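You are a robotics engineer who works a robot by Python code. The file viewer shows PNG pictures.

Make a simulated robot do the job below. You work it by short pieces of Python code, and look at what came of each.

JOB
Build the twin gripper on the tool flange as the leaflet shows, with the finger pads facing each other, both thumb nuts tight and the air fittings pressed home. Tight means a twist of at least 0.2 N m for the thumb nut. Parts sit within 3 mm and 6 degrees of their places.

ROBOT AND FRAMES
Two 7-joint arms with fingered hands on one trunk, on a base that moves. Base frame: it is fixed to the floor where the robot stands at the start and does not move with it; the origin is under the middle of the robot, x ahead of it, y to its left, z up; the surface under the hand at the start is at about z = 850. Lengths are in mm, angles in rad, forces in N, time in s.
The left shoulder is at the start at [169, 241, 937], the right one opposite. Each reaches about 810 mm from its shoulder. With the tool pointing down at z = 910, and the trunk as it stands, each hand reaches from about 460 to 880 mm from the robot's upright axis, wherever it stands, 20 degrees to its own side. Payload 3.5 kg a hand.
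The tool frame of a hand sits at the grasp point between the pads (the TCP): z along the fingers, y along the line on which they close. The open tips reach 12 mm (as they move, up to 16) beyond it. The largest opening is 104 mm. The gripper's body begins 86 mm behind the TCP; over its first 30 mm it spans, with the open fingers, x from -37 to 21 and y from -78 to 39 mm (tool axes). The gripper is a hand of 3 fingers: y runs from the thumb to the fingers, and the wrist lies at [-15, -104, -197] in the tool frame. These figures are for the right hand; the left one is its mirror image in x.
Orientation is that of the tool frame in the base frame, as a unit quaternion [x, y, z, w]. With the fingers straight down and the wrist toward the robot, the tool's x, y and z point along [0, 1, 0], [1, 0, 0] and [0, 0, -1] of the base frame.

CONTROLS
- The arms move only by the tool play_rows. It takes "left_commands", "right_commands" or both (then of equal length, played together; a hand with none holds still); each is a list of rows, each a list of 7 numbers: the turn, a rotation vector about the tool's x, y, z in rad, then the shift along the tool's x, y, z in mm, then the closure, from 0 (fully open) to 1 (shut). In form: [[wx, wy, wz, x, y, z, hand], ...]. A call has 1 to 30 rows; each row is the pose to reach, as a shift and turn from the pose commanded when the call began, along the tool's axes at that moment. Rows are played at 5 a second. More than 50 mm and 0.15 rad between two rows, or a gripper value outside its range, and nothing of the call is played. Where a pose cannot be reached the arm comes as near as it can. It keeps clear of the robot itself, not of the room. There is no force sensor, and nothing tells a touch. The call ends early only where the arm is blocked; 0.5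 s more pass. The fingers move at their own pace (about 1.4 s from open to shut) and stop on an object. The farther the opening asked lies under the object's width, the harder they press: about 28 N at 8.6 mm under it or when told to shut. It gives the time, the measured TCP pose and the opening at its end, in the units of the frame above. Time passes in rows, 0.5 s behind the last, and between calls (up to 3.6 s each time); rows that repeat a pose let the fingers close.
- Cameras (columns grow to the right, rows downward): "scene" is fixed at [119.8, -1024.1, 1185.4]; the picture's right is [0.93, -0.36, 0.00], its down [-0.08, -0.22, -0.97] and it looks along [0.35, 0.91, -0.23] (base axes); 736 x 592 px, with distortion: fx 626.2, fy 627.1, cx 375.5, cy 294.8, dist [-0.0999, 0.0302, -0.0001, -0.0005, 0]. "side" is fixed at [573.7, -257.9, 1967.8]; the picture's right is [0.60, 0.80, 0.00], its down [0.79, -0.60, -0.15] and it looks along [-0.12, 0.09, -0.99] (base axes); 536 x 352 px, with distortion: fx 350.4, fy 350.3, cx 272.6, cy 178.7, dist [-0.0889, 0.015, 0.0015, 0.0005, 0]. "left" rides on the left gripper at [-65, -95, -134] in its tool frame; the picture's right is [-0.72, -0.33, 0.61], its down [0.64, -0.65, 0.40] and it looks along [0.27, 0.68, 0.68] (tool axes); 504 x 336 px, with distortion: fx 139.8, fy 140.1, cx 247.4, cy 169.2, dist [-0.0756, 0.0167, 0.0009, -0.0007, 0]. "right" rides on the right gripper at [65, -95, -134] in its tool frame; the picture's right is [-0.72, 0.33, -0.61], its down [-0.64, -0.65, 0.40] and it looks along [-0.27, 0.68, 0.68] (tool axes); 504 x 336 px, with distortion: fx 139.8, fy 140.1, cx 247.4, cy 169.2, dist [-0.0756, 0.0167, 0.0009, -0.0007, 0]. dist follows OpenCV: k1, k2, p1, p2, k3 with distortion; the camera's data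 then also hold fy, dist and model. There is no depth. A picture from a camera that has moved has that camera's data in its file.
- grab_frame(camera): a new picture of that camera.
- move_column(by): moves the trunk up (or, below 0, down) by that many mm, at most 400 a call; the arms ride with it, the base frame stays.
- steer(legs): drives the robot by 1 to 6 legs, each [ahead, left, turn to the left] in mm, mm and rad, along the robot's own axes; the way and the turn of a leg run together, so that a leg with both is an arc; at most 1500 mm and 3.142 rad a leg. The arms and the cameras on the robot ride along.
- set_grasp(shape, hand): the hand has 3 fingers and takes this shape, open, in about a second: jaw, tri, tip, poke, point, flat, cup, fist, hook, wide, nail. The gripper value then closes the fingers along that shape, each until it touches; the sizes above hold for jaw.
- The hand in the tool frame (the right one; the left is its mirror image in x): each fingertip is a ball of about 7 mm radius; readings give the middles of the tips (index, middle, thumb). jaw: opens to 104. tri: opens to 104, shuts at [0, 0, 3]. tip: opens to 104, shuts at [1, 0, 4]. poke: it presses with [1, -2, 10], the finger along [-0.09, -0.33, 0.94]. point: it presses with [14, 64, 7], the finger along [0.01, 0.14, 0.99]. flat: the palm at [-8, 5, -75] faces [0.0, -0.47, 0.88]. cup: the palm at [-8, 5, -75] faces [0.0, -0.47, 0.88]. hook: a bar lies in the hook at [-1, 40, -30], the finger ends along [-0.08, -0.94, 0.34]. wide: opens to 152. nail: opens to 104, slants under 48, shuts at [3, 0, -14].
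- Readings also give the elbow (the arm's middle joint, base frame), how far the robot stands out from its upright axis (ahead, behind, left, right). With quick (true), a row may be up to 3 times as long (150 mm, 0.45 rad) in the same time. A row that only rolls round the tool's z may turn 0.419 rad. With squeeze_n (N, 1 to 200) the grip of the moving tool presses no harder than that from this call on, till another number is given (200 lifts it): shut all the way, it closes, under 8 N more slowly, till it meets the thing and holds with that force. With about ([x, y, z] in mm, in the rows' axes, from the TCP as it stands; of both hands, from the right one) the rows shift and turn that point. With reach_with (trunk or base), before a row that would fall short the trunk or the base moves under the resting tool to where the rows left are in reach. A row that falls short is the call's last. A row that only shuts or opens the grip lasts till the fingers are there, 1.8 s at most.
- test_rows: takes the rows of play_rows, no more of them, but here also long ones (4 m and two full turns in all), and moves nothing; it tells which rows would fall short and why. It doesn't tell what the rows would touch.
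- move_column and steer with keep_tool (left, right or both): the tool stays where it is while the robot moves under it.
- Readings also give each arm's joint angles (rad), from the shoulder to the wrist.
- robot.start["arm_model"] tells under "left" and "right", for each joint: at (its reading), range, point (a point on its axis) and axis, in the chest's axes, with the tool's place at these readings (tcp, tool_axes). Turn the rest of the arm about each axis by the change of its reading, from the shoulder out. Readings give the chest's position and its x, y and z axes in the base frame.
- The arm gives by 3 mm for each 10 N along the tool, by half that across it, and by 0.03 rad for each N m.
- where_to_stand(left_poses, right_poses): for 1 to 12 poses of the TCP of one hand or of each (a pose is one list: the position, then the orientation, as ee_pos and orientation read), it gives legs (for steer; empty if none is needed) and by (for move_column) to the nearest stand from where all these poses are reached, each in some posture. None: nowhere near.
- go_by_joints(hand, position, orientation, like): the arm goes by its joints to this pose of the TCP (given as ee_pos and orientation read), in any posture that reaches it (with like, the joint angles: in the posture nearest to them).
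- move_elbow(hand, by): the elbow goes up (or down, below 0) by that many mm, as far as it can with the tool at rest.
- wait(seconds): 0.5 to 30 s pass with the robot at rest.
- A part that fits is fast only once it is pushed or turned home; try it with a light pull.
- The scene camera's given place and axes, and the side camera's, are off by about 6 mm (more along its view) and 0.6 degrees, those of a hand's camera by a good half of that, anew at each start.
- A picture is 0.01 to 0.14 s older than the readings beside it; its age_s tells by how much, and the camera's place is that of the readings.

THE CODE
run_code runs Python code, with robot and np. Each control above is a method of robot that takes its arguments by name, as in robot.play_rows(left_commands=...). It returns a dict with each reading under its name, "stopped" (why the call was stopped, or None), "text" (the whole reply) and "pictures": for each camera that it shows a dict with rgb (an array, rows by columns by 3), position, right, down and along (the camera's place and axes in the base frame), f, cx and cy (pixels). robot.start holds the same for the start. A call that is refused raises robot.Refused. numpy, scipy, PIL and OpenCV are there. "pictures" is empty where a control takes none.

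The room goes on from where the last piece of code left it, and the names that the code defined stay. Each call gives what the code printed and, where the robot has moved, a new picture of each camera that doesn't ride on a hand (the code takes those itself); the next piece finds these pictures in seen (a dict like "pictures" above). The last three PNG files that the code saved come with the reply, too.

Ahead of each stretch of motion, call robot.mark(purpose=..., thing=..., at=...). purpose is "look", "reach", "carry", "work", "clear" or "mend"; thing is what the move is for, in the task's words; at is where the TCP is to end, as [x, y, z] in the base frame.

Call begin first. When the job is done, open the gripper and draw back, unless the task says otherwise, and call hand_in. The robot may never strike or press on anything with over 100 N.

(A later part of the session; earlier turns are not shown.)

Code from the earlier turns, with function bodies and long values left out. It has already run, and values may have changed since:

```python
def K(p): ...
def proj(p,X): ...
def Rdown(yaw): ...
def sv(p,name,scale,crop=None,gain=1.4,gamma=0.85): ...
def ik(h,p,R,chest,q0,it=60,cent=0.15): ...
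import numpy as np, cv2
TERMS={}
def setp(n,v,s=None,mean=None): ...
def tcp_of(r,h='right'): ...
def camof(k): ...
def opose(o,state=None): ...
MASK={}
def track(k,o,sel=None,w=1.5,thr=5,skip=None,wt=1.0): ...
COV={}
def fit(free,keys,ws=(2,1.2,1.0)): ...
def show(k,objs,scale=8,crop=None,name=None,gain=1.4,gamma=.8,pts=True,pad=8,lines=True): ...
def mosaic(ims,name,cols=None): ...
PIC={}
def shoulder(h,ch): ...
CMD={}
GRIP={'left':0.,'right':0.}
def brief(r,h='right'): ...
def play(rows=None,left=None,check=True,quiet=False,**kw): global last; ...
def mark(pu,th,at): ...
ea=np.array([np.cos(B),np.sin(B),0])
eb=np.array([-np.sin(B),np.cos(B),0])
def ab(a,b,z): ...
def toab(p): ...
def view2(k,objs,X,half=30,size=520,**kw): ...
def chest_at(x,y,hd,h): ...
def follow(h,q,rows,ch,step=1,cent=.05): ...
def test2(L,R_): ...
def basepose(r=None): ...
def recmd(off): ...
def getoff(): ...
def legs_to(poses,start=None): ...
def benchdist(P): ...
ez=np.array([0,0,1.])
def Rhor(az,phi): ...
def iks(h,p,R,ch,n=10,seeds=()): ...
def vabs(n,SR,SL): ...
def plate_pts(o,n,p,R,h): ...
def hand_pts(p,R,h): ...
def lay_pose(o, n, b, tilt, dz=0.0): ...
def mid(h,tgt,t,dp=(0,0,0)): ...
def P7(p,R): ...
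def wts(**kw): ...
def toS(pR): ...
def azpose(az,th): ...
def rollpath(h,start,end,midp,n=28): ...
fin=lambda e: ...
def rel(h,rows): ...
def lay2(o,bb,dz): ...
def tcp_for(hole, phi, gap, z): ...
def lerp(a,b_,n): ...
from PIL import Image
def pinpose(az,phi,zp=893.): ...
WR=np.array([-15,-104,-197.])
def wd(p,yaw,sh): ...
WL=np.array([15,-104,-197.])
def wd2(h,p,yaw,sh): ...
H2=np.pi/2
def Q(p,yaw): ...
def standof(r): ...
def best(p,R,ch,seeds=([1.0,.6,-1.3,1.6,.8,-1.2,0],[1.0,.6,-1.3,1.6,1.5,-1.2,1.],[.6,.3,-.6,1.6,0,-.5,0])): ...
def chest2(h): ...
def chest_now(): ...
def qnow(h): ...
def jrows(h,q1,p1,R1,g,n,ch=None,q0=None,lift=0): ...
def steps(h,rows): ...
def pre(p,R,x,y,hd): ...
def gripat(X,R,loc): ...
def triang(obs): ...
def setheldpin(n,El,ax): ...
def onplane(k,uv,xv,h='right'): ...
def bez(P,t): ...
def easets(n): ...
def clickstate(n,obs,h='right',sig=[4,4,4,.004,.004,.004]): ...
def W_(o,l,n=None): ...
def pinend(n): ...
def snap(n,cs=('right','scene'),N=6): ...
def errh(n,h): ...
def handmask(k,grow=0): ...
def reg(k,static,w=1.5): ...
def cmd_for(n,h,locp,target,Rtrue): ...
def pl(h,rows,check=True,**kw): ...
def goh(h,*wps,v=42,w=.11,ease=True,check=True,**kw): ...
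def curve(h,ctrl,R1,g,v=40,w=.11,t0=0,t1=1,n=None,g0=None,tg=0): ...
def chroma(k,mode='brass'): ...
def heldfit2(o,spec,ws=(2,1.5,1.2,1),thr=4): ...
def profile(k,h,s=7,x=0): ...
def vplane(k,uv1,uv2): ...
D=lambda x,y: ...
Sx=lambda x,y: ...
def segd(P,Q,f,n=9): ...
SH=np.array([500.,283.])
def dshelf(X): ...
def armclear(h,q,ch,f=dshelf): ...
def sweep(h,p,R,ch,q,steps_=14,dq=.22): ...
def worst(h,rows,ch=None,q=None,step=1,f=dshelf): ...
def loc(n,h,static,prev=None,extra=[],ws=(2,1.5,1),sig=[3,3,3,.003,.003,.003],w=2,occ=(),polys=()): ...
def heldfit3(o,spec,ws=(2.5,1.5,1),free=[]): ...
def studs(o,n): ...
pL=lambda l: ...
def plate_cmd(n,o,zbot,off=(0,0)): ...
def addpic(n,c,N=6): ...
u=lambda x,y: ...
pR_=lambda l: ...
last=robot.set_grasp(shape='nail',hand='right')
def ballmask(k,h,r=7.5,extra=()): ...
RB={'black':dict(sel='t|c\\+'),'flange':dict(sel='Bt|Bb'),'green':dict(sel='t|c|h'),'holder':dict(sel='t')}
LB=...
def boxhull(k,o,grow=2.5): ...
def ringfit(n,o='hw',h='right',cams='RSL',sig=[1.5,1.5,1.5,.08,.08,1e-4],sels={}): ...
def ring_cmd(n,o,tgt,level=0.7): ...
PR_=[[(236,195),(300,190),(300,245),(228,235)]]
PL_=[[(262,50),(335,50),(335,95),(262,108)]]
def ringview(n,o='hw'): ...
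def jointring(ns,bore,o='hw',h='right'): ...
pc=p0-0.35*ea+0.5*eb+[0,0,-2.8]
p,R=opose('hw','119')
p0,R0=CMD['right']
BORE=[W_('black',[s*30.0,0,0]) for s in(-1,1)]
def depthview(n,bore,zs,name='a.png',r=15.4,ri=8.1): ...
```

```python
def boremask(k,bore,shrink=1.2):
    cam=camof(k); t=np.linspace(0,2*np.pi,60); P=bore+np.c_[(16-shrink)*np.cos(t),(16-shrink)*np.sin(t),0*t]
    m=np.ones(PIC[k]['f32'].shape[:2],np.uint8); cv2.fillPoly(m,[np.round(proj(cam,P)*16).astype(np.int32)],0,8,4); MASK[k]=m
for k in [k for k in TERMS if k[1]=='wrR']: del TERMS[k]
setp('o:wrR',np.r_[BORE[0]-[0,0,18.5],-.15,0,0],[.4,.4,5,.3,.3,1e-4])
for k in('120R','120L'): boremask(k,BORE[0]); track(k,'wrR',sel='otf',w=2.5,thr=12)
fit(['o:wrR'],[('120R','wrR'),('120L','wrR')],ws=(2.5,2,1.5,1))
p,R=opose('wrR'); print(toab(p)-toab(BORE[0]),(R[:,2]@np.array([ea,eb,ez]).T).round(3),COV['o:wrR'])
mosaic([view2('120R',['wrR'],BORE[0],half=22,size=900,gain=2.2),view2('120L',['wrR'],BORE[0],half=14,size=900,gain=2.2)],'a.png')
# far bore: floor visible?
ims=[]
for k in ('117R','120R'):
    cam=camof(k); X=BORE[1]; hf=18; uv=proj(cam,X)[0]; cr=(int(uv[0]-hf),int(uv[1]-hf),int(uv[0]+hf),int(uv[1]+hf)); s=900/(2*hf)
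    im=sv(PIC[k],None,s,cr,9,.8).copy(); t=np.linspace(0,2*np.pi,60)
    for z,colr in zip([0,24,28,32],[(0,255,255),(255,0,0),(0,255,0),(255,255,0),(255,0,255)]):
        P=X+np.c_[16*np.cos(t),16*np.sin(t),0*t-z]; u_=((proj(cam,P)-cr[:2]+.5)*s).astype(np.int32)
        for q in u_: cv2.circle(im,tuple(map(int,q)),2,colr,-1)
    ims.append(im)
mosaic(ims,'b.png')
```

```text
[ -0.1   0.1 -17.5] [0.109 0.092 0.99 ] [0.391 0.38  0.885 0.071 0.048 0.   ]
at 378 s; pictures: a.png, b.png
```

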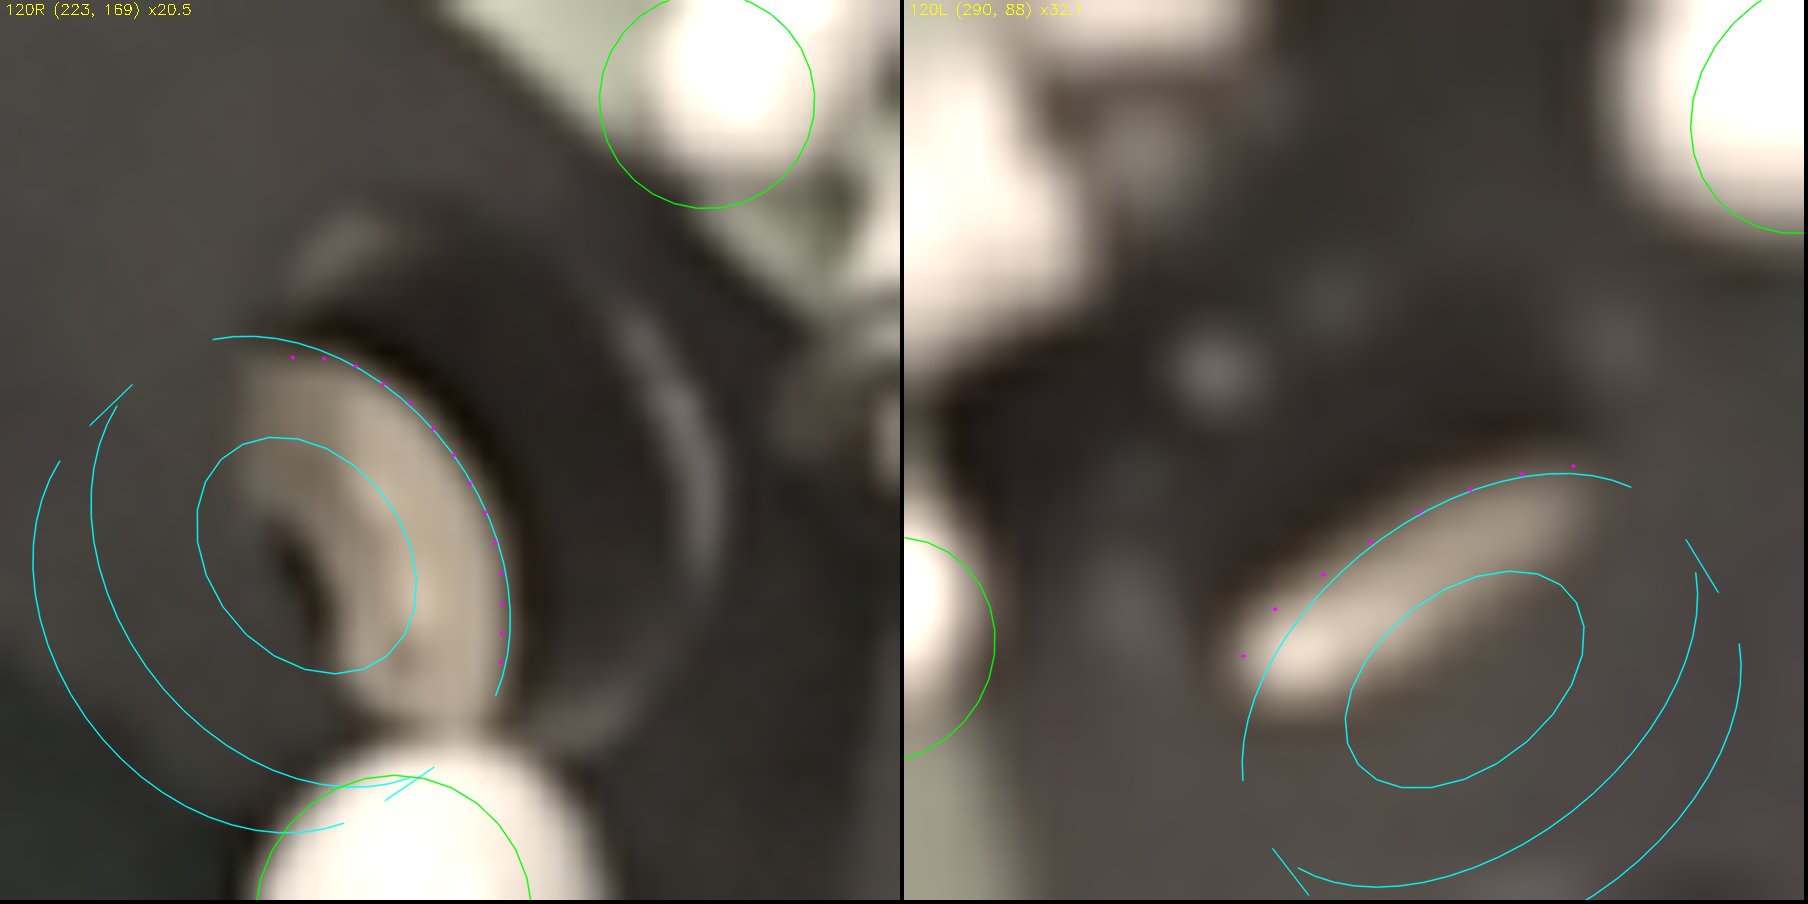

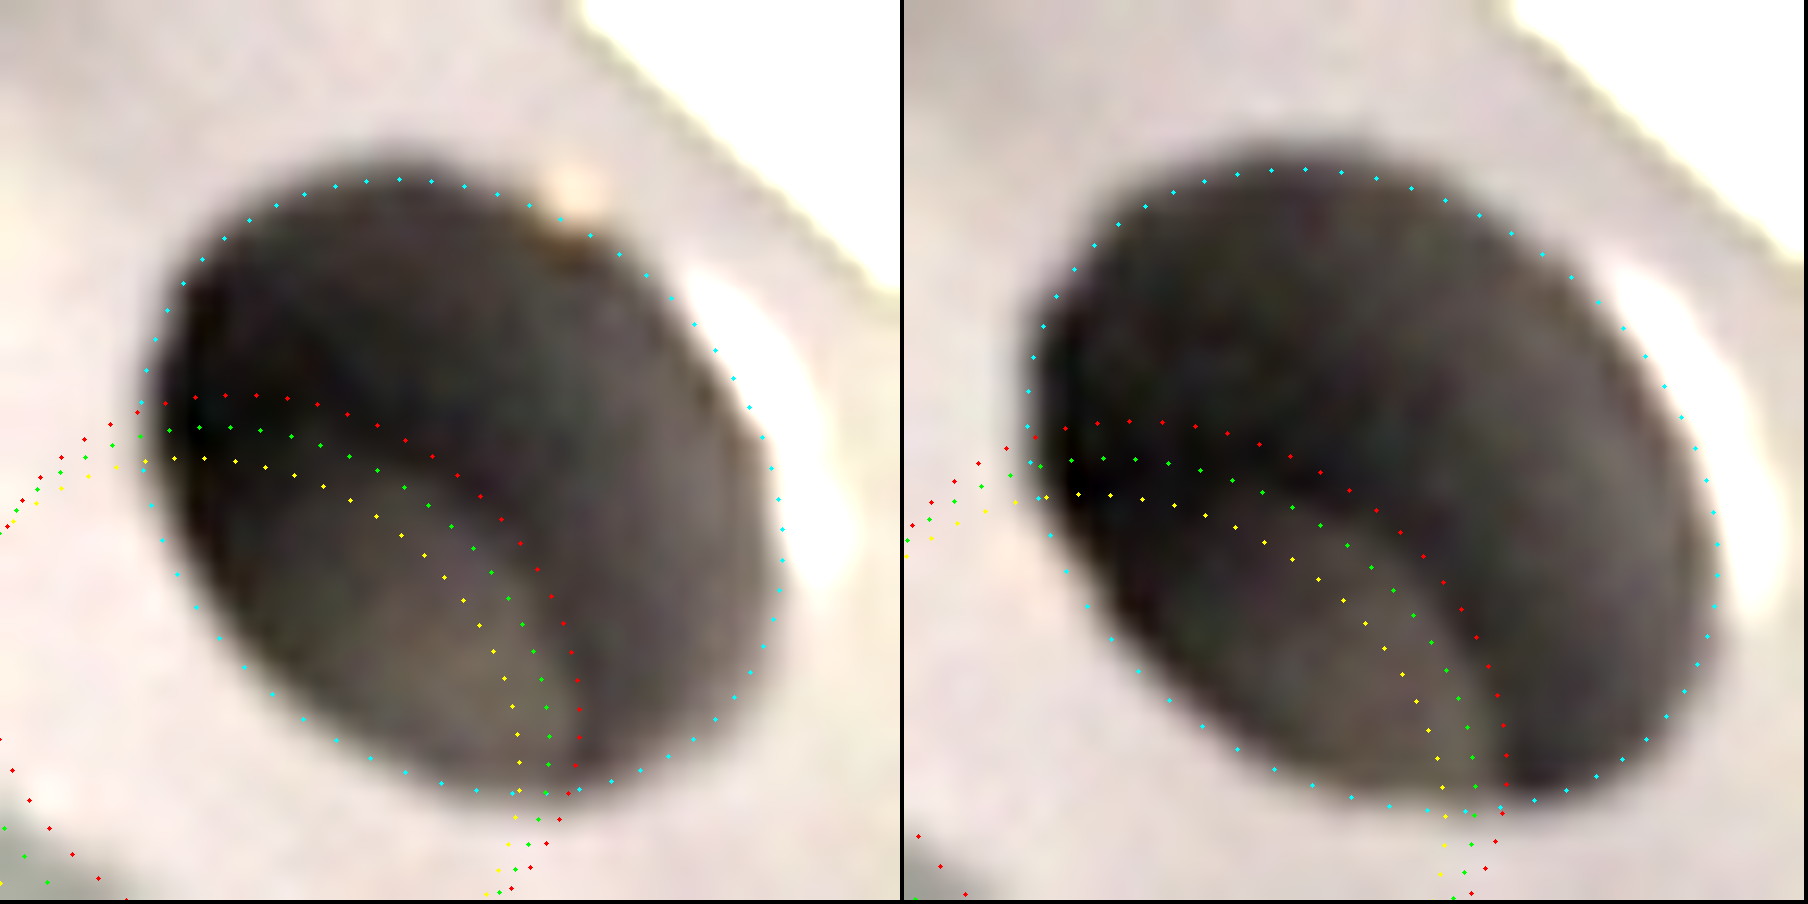

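```python
setp('o:wrR',np.r_[BORE[0]-[0,0,17.8],0,0,0])
print(last['stands out'],WR,WL,H2)
```

```text
[508.0, 240.0, 521.0, 384.0] [ -15. -104. -197.] [  15. -104. -197.] 1.5707963267948966
at 378 s; pictures: none, as the robot has not moved
```

```python
for nm in ('TL','BL','BR','TL_','TR_','TB_'):
    v=globals()[nm]; print(nm,np.round(v,1), toab(v) if np.shape(v)==(3,) else '')
print(SH, last['trunk travel left (down, up)'])
Gp=ab(60,340,0); GS=(Gp[0],Gp[1],0.5); chG=chest_at(*GS,297); print(toab(shoulder('right',chG)),toab(shoulder('left',chG)))
def rep(name,p,yaws,ch=chG):
    out=[]
    for y in yaws:
        R=Rdown(y); d=np.linalg.norm(np.array(p)+R@WR-shoulder('right',ch)); s=iks('right',np.array(p,float),R,ch,0,[[1.0,.6,-1.3,1.6,.8,-1.2,0],[1.0,.6,-1.3,1.6,1.5,-1.2,1.],[.6,.3,-.6,1.6,0,-.5,0],qnow('right')])
        out.append('%.1f:d%d %s'%(y,d,('m%.2f c%d'%(s[0][0],armclear('right',s[0][1],ch)) if s else '--')))
    print(name,' | '.join(out))
rep('wrF',[799.6,16.2,845],[-.6,-.2,.2,.6,1.0,1.4])
rep('pisF',[876,11,878],[-.6,-.2,.2,.6,1.0])
rep('bore1',BORE[1]+[0,0,-8],[-.6,-.2,.2,.5,.8])
rep('bore1 hi',BORE[1]+[0,0,50],[-.6,-.2,.2,.5,.8])
```

```text
TL [ 411.4 -110.6 1071.7] [ 425.5  -20.5 1071.7]
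BL [610.6 -47.5 876.1   0.    0.   -0.2] 
BR [ 620.7 -556.1  855.2] [ 724.8 -411.3  855.2]
Traceback (most recent call last):
  File "code259", line 3, in <module>
    v=globals()[nm]; print(nm,np.round(v,1), toab(v) if np.shape(v)==(3,) else '')
                              ~~~~~~~~^^^^^
ValueError: setting an array element with a sequence. The requested array has an inhomogeneous shape after 2 dimensions. The detected shape was (13, 3) + inhomogeneous part.
at 378 s; pictures: none, as the robot has not moved
```

```python
print(SH, last['trunk travel left (down, up)'])
Gp=ab(60,340,0); GS=(Gp[0],Gp[1],0.5); chG=chest_at(*GS,297); print(toab(shoulder('right',chG)),toab(shoulder('left',chG)))
def rep(name,p,yaws,ch=chG):
    out=[]
    for y in yaws:
        R=Rdown(y); d=np.linalg.norm(np.array(p)+R@WR-shoulder('right',ch)); s=iks('right',np.array(p,float),R,ch,0,[[1.0,.6,-1.3,1.6,.8,-1.2,0],[1.0,.6,-1.3,1.6,1.5,-1.2,1.],[.6,.3,-.6,1.6,0,-.5,0],qnow('right')])
        out.append('%.1f:d%d %s'%(y,d,('m%.2f c%d'%(s[0][0],armclear('right',s[0][1],ch)) if s else '--')))
    print(name,' | '.join(out))
rep('wrF',[799.6,16.2,845],[-.6,-.2,.2,.6,1.0,1.4])
rep('pisF',[876,11,878],[-.6,-.2,.2,.6,1.0])
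rep('bore1',BORE[1]+[0,0,-8],[-.6,-.2,.2,.5,.8])
rep('bore1 hi',BORE[1]+[0,0,50],[-.6,-.2,.2,.5,.8])
# leaflet corners from scene+side
print(toab(triang([('113S',(1206/2,371/2)),('113D',(1110/3,912/3))])[0]) if 0 else '')
r_=triang([('113S',(1206/2,371/2)),('113D',(1110/3,912/3))]); print(r_)
r_=triang([('113S',(1026/2,677/2)),('113D',(982/3,730/3))]); print(r_)
```

```text
[495. 287.] [-338.0, 417.0]
[ 259.2  194.4 1240.6] [ -55.9  557.8 1240.6]
wrF -0.6:d461 m0.96 c-17 | -0.2:d460 m0.99 c14 | 0.2:d477 m1.09 c59 | 0.6:d508 m1.19 c62 | 1.0:d546 m0.88 c61 | 1.4:d584 m0.16 c58
pisF -0.6:d520 m0.99 c-30 | -0.2:d517 m1.12 c2 | 0.2:d534 m0.99 c48 | 0.6:d565 m0.66 c47 | 1.0:d603 --
bore1 -0.6:d260 m0.10 c256 | -0.2:d296 m0.00 c228 | 0.2:d334 m0.35 c263 | 0.5:d360 m0.34 c265 | 0.8:d382 m0.48 c185
bore1 hi -0.6:d238 m0.01 c260 | -0.2:d277 m0.16 c262 | 0.2:d317 m0.33 c264 | 0.5:d345 m0.37 c173 | 0.8:d368 m0.39 c169
[ 860.348 -182.151 1117.41 ]
[ 717.347 -150.726  854.756]
at 378 s; pictures: none, as the robot has not moved
```

```python
HP=ab(585,-10,975); YH=0.45
Rr=curve('right',[CMD['right'][0]+[0,0,45],ab(470,-90,985),HP],YH,0.59,v=34,w=.1,t0=.2,t1=1)
b0,Z0=basepose(); park=b0+Z0@[290,380,1000]; print('park',toab(park))
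Ll=curve('left',[ab(380,100,1010),park],-0.7,GRIP['left'],v=34,w=.1,n=len(Rr))
print(len(Rr),steps('right',Rr),steps('left',Ll),test2(Ll,Rr))
print(worst('left',Ll))
legs,path=legs_to([GS]); print(np.round(legs,3))
q=follow('right',qnow('right'),Rr,chest_now())[-1][0]; ql=follow('left',qnow('left'),Ll,chest_now())[-1][0]
for x,y,hd in path:
    ch=chest_at(x,y,hd,297); q,e,m,pts=ik('right',HP,Rdown(YH),ch,q,30,.05)
    print(toab([x,y,0])[:2].round(0),round(hd,2),'d',round(np.linalg.norm(HP+Rdown(YH)@WR-shoulder('right',ch))),'e %.1f m %.2f'%(e,m.min()),'elbow',toab(pts[3]).round(0),'clr R',round(armclear('right',q,ch)),'L',round(armclear('left',ql,ch)),'base-bench',benchdist(np.array([x,y])).round())
```

```text
park [ 285.1  296.9 1000. ]
10 (np.float64(25.398091107458438), np.float64(0.09233297095213164)) (np.float64(34.4790456903098), np.float64(0.07222222222222299)) True
[(61, 62, 0), (79, 79, 0), (99, 99, 0), (121, 121, 0), (135, 135, 0), (137, 137, 0), (141, 141, 0), (150, 150, 0), (162, 162, 0), (170, 170, 0)]
[[199.684 426.073   0.554]]
[  60. -125.] -0.05 d 453 e 0.0 m 0.67 elbow [ 447. -358. 1169.] clr R 257 L 171 base-bench 281.0
[ 71. -79.] 0.0 d 405 e 0.0 m 0.71 elbow [ 464. -362. 1164.] clr R 257 L 183 base-bench 270.0
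[ 80. -33.] 0.06 d 361 e 0.0 m 0.51 elbow [ 469. -363. 1165.] clr R 257 L 198 base-bench 261.0
[87. 14.] 0.11 d 323 e 0.0 m 0.35 elbow [ 461. -362. 1172.] clr R 257 L 216 base-bench 254.0
[91. 61.] 0.17 d 294 e 0.0 m 0.23 elbow [ 440. -356. 1190.] clr R 257 L 237 base-bench 250.0
[ 92. 108.] 0.22 d 277 e 0.0 m 0.16 elbow [ 408. -341. 1224.] clr R 257 L 262 base-bench 249.0
[ 91. 155.] 0.28 d 274 e 0.0 m 0.15 elbow [ 373. -307. 1273.] clr R 257 L 289 base-bench 250.0
[ 87. 202.] 0.33 d 285 e 0.0 m 0.19 elbow [ 346. -253. 1325.] clr R 257 L 319 base-bench 254.0
[ 81. 248.] 0.39 d 308 e 0.0 m 0.29 elbow [ 370. -149. 1405.] clr R 257 L 352 base-bench 260.0
[ 72. 294.] 0.44 d 343 e 0.0 m 0.24 elbow [ 398.  -59. 1426.] clr R 229 L 387 base-bench 269.0
[ 60. 340.] 0.5 d 384 e 0.0 m 0.27 elbow [ 412.    2. 1418.] clr R 188 L 425 base-bench 281.0
at 378 s; pictures: scene, side
```

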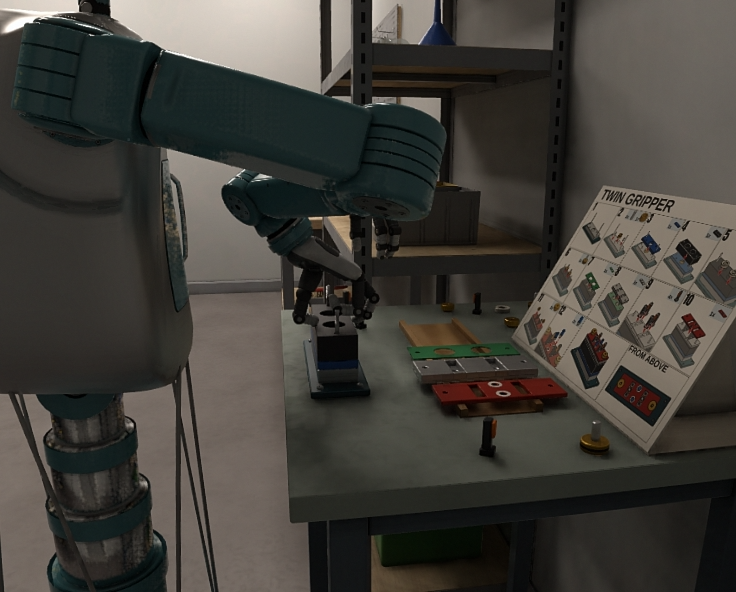

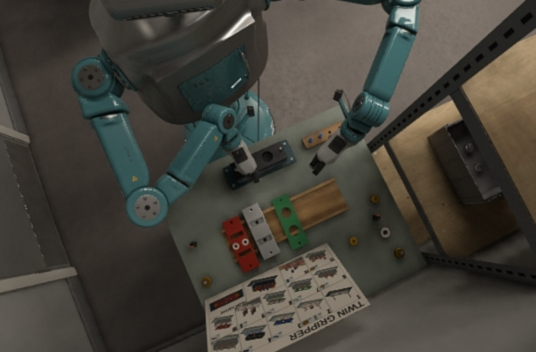

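```python
HP=ab(640,30,950); YH=0.55
Rr=curve('right',[CMD['right'][0]+[0,0,60],ab(480,-100,990),HP],YH,0.59,v=36,w=.1,t0=.2,t1=1)
Ll=curve('left',[ab(380,100,1010),park],-0.7,GRIP['left'],v=34,w=.1,n=len(Rr))
print(len(Rr),steps('right',Rr),steps('left',Ll),test2(Ll,Rr))
Mp=ab(52,108,0)
legs,path=legs_to([(Mp[0],Mp[1],0.2225),GS]); print(np.round(legs,3))
q=follow('right',qnow('right'),Rr,chest_now())[-1][0]
for x,y,hd in path[::2]:
    ch=chest_at(x,y,hd,297); q,e,m,pts=ik('right',HP,Rdown(YH),ch,q,30,.05)
    print(toab([x,y,0])[:2].round(0),round(hd,2),'d',round(np.linalg.norm(HP+Rdown(YH)@WR-shoulder('right',ch))),'e %.1f m %.2f'%(e,m.min()),'elbow',toab(pts[3]).round(0),'clr R',round(armclear('right',q,ch)))
print([toab(r[0]).round(0).tolist() for r in Rr])
print(min(np.linalg.norm(a[0]-b[0]) for a,b in zip(Rr,Ll)))
```

```text
11 (np.float64(30.236354081974653), np.float64(0.09559286822010712)) (np.float64(31.030787903958775), np.float64(0.06499999999999793)) True
[[ 61.325 225.224   0.276]
 [133.437 190.866   0.277]]
[  60. -125.] -0.05 d 527 e 0.0 m 0.46 elbow [ 438. -297. 1155.] clr R 217
[ 63. -78.] 0.0 d 486 e 0.0 m 0.72 elbow [ 456. -307. 1145.] clr R 217
[ 64. -31.] 0.06 d 449 e 0.0 m 0.93 elbow [ 462. -309. 1141.] clr R 217
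[63. 15.] 0.11 d 419 e 0.0 m 0.78 elbow [ 457. -307. 1145.] clr R 217
[59. 62.] 0.17 d 397 e 0.0 m 0.67 elbow [ 443. -300. 1156.] clr R 217
[ 52. 108.] 0.22 d 385 e 0.0 m 0.61 elbow [ 422. -286. 1176.] clr R 217
[ 56. 131.] 0.25 d 374 e 0.0 m 0.57 elbow [ 415. -279. 1191.] clr R 217
[ 61. 177.] 0.31 d 362 e 0.0 m 0.51 elbow [ 400. -254. 1234.] clr R 217
[ 64. 224.] 0.36 d 362 e 0.0 m 0.51 elbow [ 387. -210. 1283.] clr R 217
[ 64. 270.] 0.42 d 374 e 0.0 m 0.57 elbow [ 369. -164. 1301.] clr R 217
[ 62. 317.] 0.47 d 397 e 0.0 m 0.47 elbow [ 338. -124. 1277.] clr R 217
[[417.0, -119.0, 934.0], [432.0, -112.0, 959.0], [457.0, -100.0, 970.0], [483.0, -84.0, 974.0], [508.0, -68.0, 973.0], [533.0, -51.0, 971.0], [557.0, -34.0, 968.0], [582.0, -16.0, 963.0], [605.0, 2.0, 958.0], [628.0, 21.0, 953.0], [640.0, 30.0, 950.0]]
215.73842929846722
at 378 s; pictures: scene, side
```

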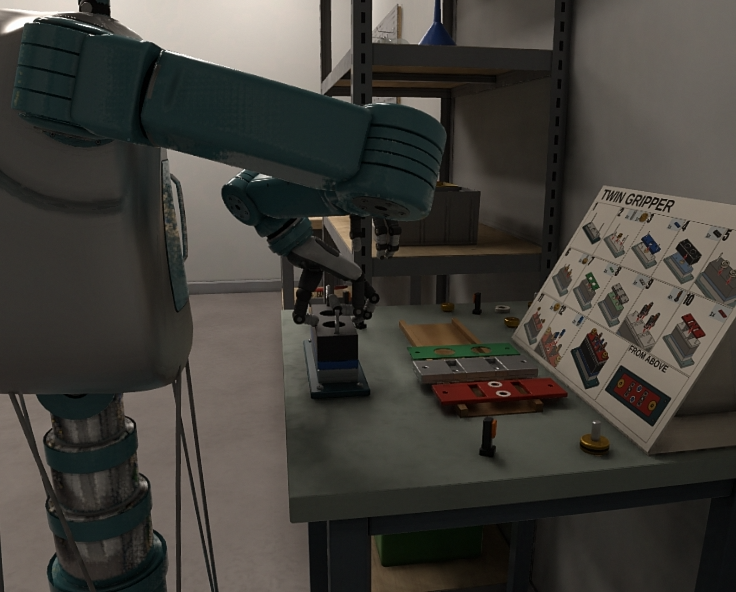

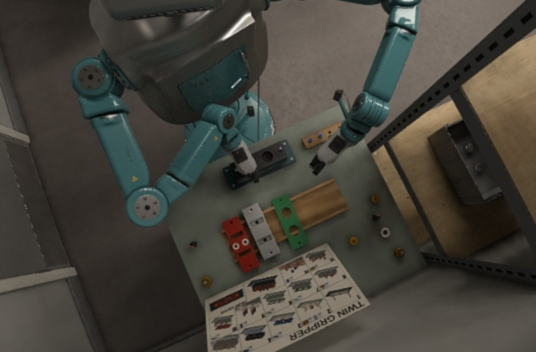

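```python
mark('reach','white ring',HP)
play(Rr,left=Ll,check=False)
snap('121',('right','scene','side'))
mosaic([view2('121D',['wrR','black'],BORE[0],half=22,size=800,gain=1.6),view2('121D',[],BORE[0],half=22,size=800,gain=2.2,lines=False)],'a.png')
```

```text
t=380.9 stop=None pos=[ 631.  -104.6  950.3] yaw=0.556 tilt=[ 0.004 -0.005] gap=42.4 tips=[[1.0, 28.7, -14.0], [-9.5, -3.6, -47.4], [1.4, -29.3, -14.3]]
  q=[1.548, 0.075, -1.707, 1.115, 1.159, -0.824, 0.614] elbow=[375.4, -386.7, 1201.0] chest=[68.9, -135.6, 1242.8] base=[31.7, -134.4, -0.055]
  read-cmd=[-0.7  2.3  0.3] rot=[-0.005 -0.004  0.006]
  TEXT: left joints allow a turn about the tool's z of: [3.491, -0.349] | right joints allow a turn about the tool's z of: [1.222, -0.698]
at 381 s; pictures: scene, side, a.png
```

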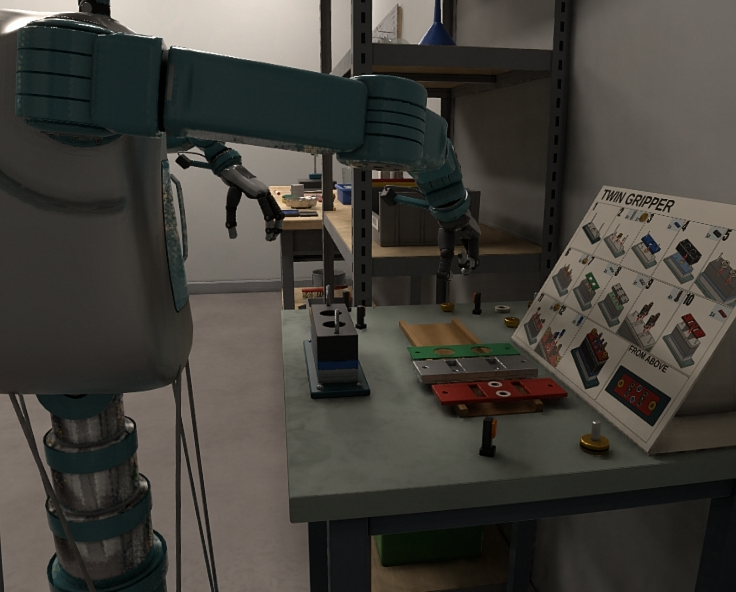

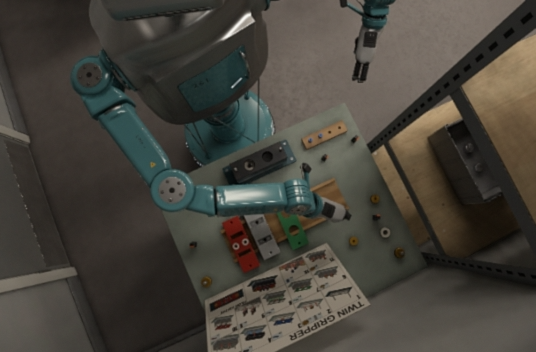

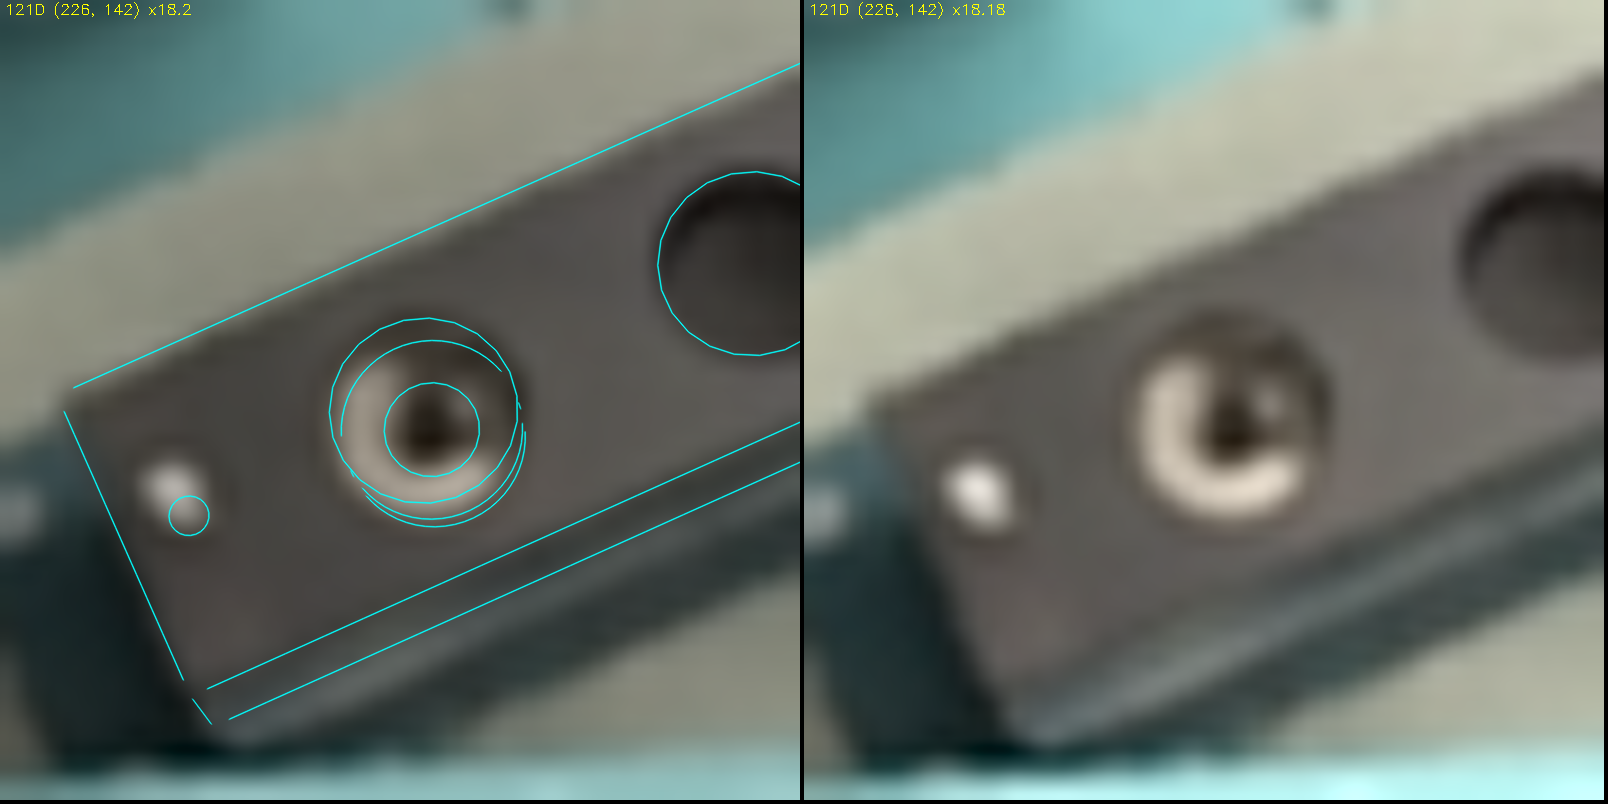

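```python
def steerk(legs,keep):
    global last
    off=getoff(); c0=CMD[keep]; r0=tcp_of(last,keep)[0]
    last=robot.steer(legs=[[float(v) for v in l] for l in legs],keep_tool=keep); recmd(off)
    print('stopped',last['stopped'],'kept hand moved',(tcp_of(last,keep)[0]-r0).round(1)); brief(last); brief(last,'left'); print(last['stands out'],toab(basepose()[0]))
legs,path=legs_to([(Mp[0],Mp[1],0.2225),GS])
mark('reach','white ring',HP)
steerk(legs,'right')
print(last['text'][:400])
```

```text
stopped None kept hand moved [-0.3 -0.1 -0.1]
t=391.0 stop=None pos=[ 630.7 -104.7  950.2] yaw=0.558 tilt=[0.004 0.003] gap=42.4 tips=[[1.0, 28.7, -14.0], [-9.5, -3.6, -47.4], [1.4, -29.3, -14.3]]
  q=[1.688, 2.215, -1.881, 1.773, 1.934, -0.738, -0.728] elbow=[280.7, -165.3, 1228.8] chest=[162.7, 339.4, 1242.1] base=[129.6, 321.2, 0.5]
  read-cmd=[-0.7  2.3  0.3] rot=[-0.005 -0.004  0.006]
t=391.0 stop=None pos=[201.6 793.4 999.8] yaw=-0.147 tilt=[ 0.001 -0.004] gap=70.1 tips=[[-6.6, 41.0, 3.9], [10.7, 42.2, 4.4], [0.2, -42.6, 2.5]]
  q=[2.007, 2.082, -1.967, 2.379, 1.616, -1.009, -0.382] elbow=[-166.4, 749.1, 1190.6] chest=[162.7, 339.4, 1242.1] base=[129.6, 321.2, 0.5]
  read-cmd=[-0.1  0.7  0.4] rot=[-0.003 -0.001 -0.002]
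[358.0, 240.0, 582.0, 689.0] [ 58.3 341.4   0. ]
time: 391.0
left_ee_pos: [201.6, 793.4, 999.8]
left_orientation: [0.757, 0.653, -0.001, 0.002]
left_finger_gap: 70.1
left_shape: jaw
left_fingertips: [[-6.6, 41.0, 3.9], [10.7, 42.2, 4.4], [0.2, -42.6, 2.5]]
left_joint angles: [2.007, 2.082, -1.967, 2.379, 1.616, -1.009, -0.382]
left_elbow: [-166.4, 749.1, 1190.6]
right_ee_pos: [630.7, -104.7, 950.2]
right_orientation: [0.485, 0.874, 0.002, 0.001]
at 391 s; pictures: scene, side
```

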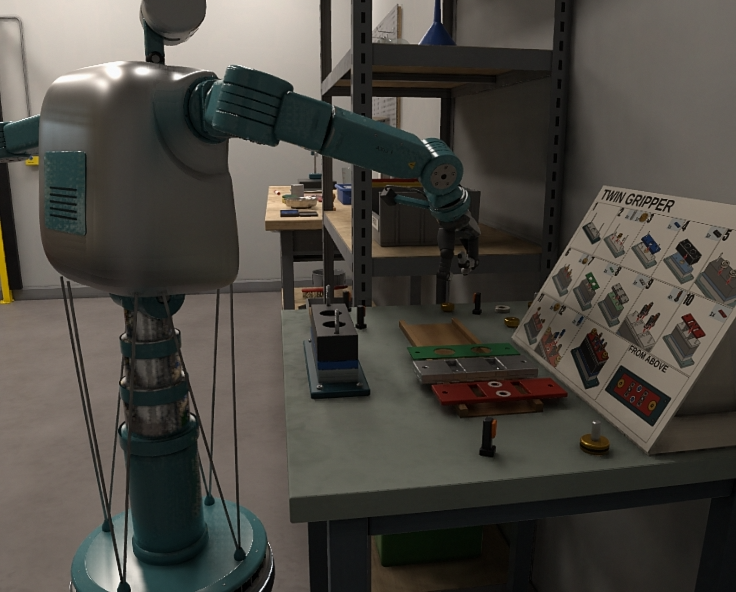

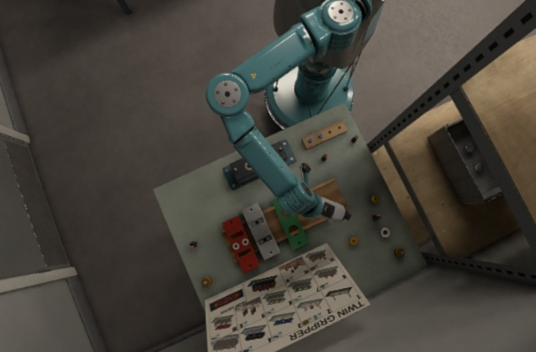

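```python
snap('122',('right','scene','side'))
FO=['wrF','pisF','f3','nutL','nutR','f1','f2','fitL','fitR','holder','green','grey']
a=show('122R',FO,3.6,crop=(0,0,504,336),pts=False); Image.fromarray(a).save('a.png')
X=opose('wrF')[0]
mosaic([view2('122S',FO,X,half=(70,35),size=1400,gain=1.8,pts=False)],'b.png')
```

```text
at 391 s; pictures: a.png, b.png
```

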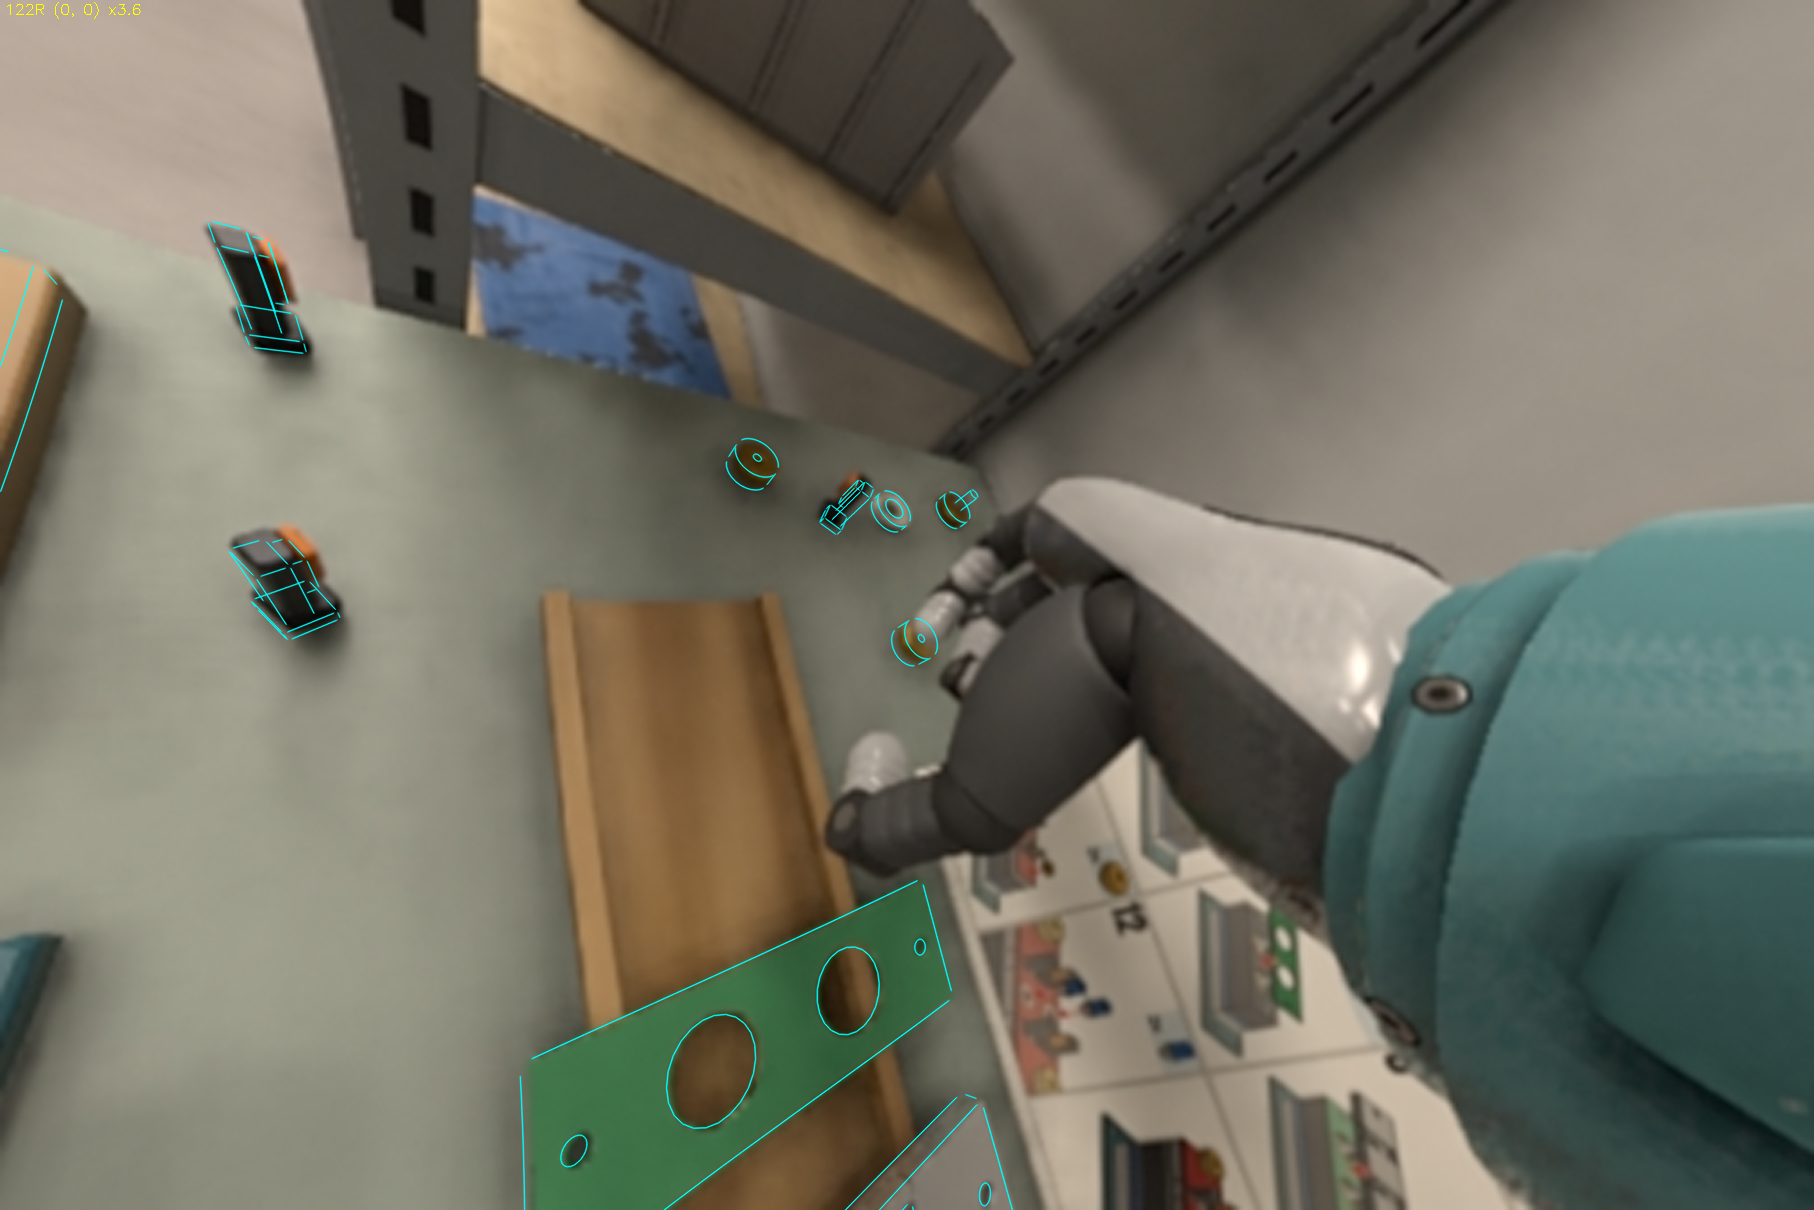

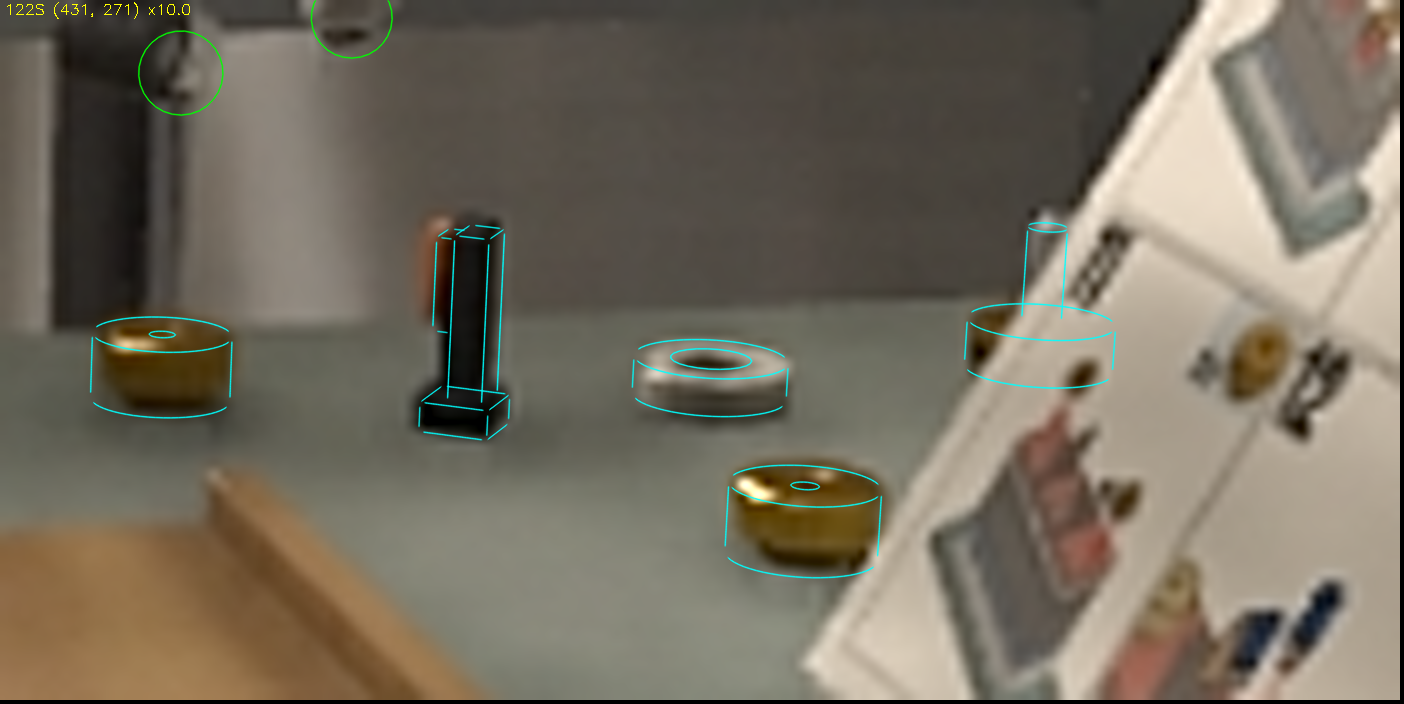

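```python
GF={'green':dict(sel='t|c|h'),'grey':dict(sel='t\\+y|t-x'),'flange':dict(sel='Bt'),'nutL':dict(sel='ot|os'),'wrF':dict(sel='ot|in')}
loc('122','right',GF,w=3,ws=(3,2,1.5,1))
Xr=opose('wrF')[0]; YW=0.7
pc,Rc_=cmd_for('122','right',[1.8,-1.2,0],[Xr[0],Xr[1],858],Rdown(YW))
rows=curve('right',[ab(720,110,945),pc+[0,0,70],pc],Rc_,0.59,v=36)
print(len(rows),steps('right',rows),worst('right',rows[1::2]))
print([toab(r[0]).round(0).tolist() for r in rows])
mark('reach','white ring',pc)
pl('right',rows)
snap('123',('right','scene'))
mosaic([view2('123S',['wrF'],Xr,half=40,size=900,gain=2.0),view2('123R',FO,Xr,half=80,size=900,gain=1.6)],'a.png')
```

```text
true 122 right [ 629.31 -104.66  950.55] true-cmd [-2.12  2.3   0.66] [-0.004 -0.006  0.005] n [-0.864  0.346  0.517  0.002 -0.001 -0.001] sd [0.13 0.13 0.15]
8 (np.float64(35.879079705119224), np.float64(0.020452978739275533)) [(179, 179, 0), (127, 127, 0), (79, 79, 0), (63, 63, 0)]
[[652.0, 43.0, 949.0], [677.0, 68.0, 946.0], [702.0, 94.0, 942.0], [726.0, 120.0, 935.0], [748.0, 145.0, 924.0], [769.0, 168.0, 905.0], [781.0, 182.0, 875.0], [783.0, 184.0, 857.0]]
t=393.2 stop=None pos=[801.8  17.1 858.1] yaw=0.695 tilt=[-0.006 -0.004] gap=42.4 tips=[[1.0, 28.7, -14.0], [-9.5, -3.6, -47.4], [1.4, -29.3, -14.3]]
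  q=[1.47, 1.395, -2.035, 1.175, 2.505, -0.463, -1.026] elbow=[501.0, -81.8, 1212.0] chest=[162.3, 339.5, 1242.2] base=[129.6, 321.3, 0.5]
  read-cmd=[-2.   3.8  0.8] rot=[-0.007  0.     0.001]
  TEXT: right joints allow a turn about the tool's z of: [0.0, -0.698]
at 393 s; pictures: scene, side, a.png
```

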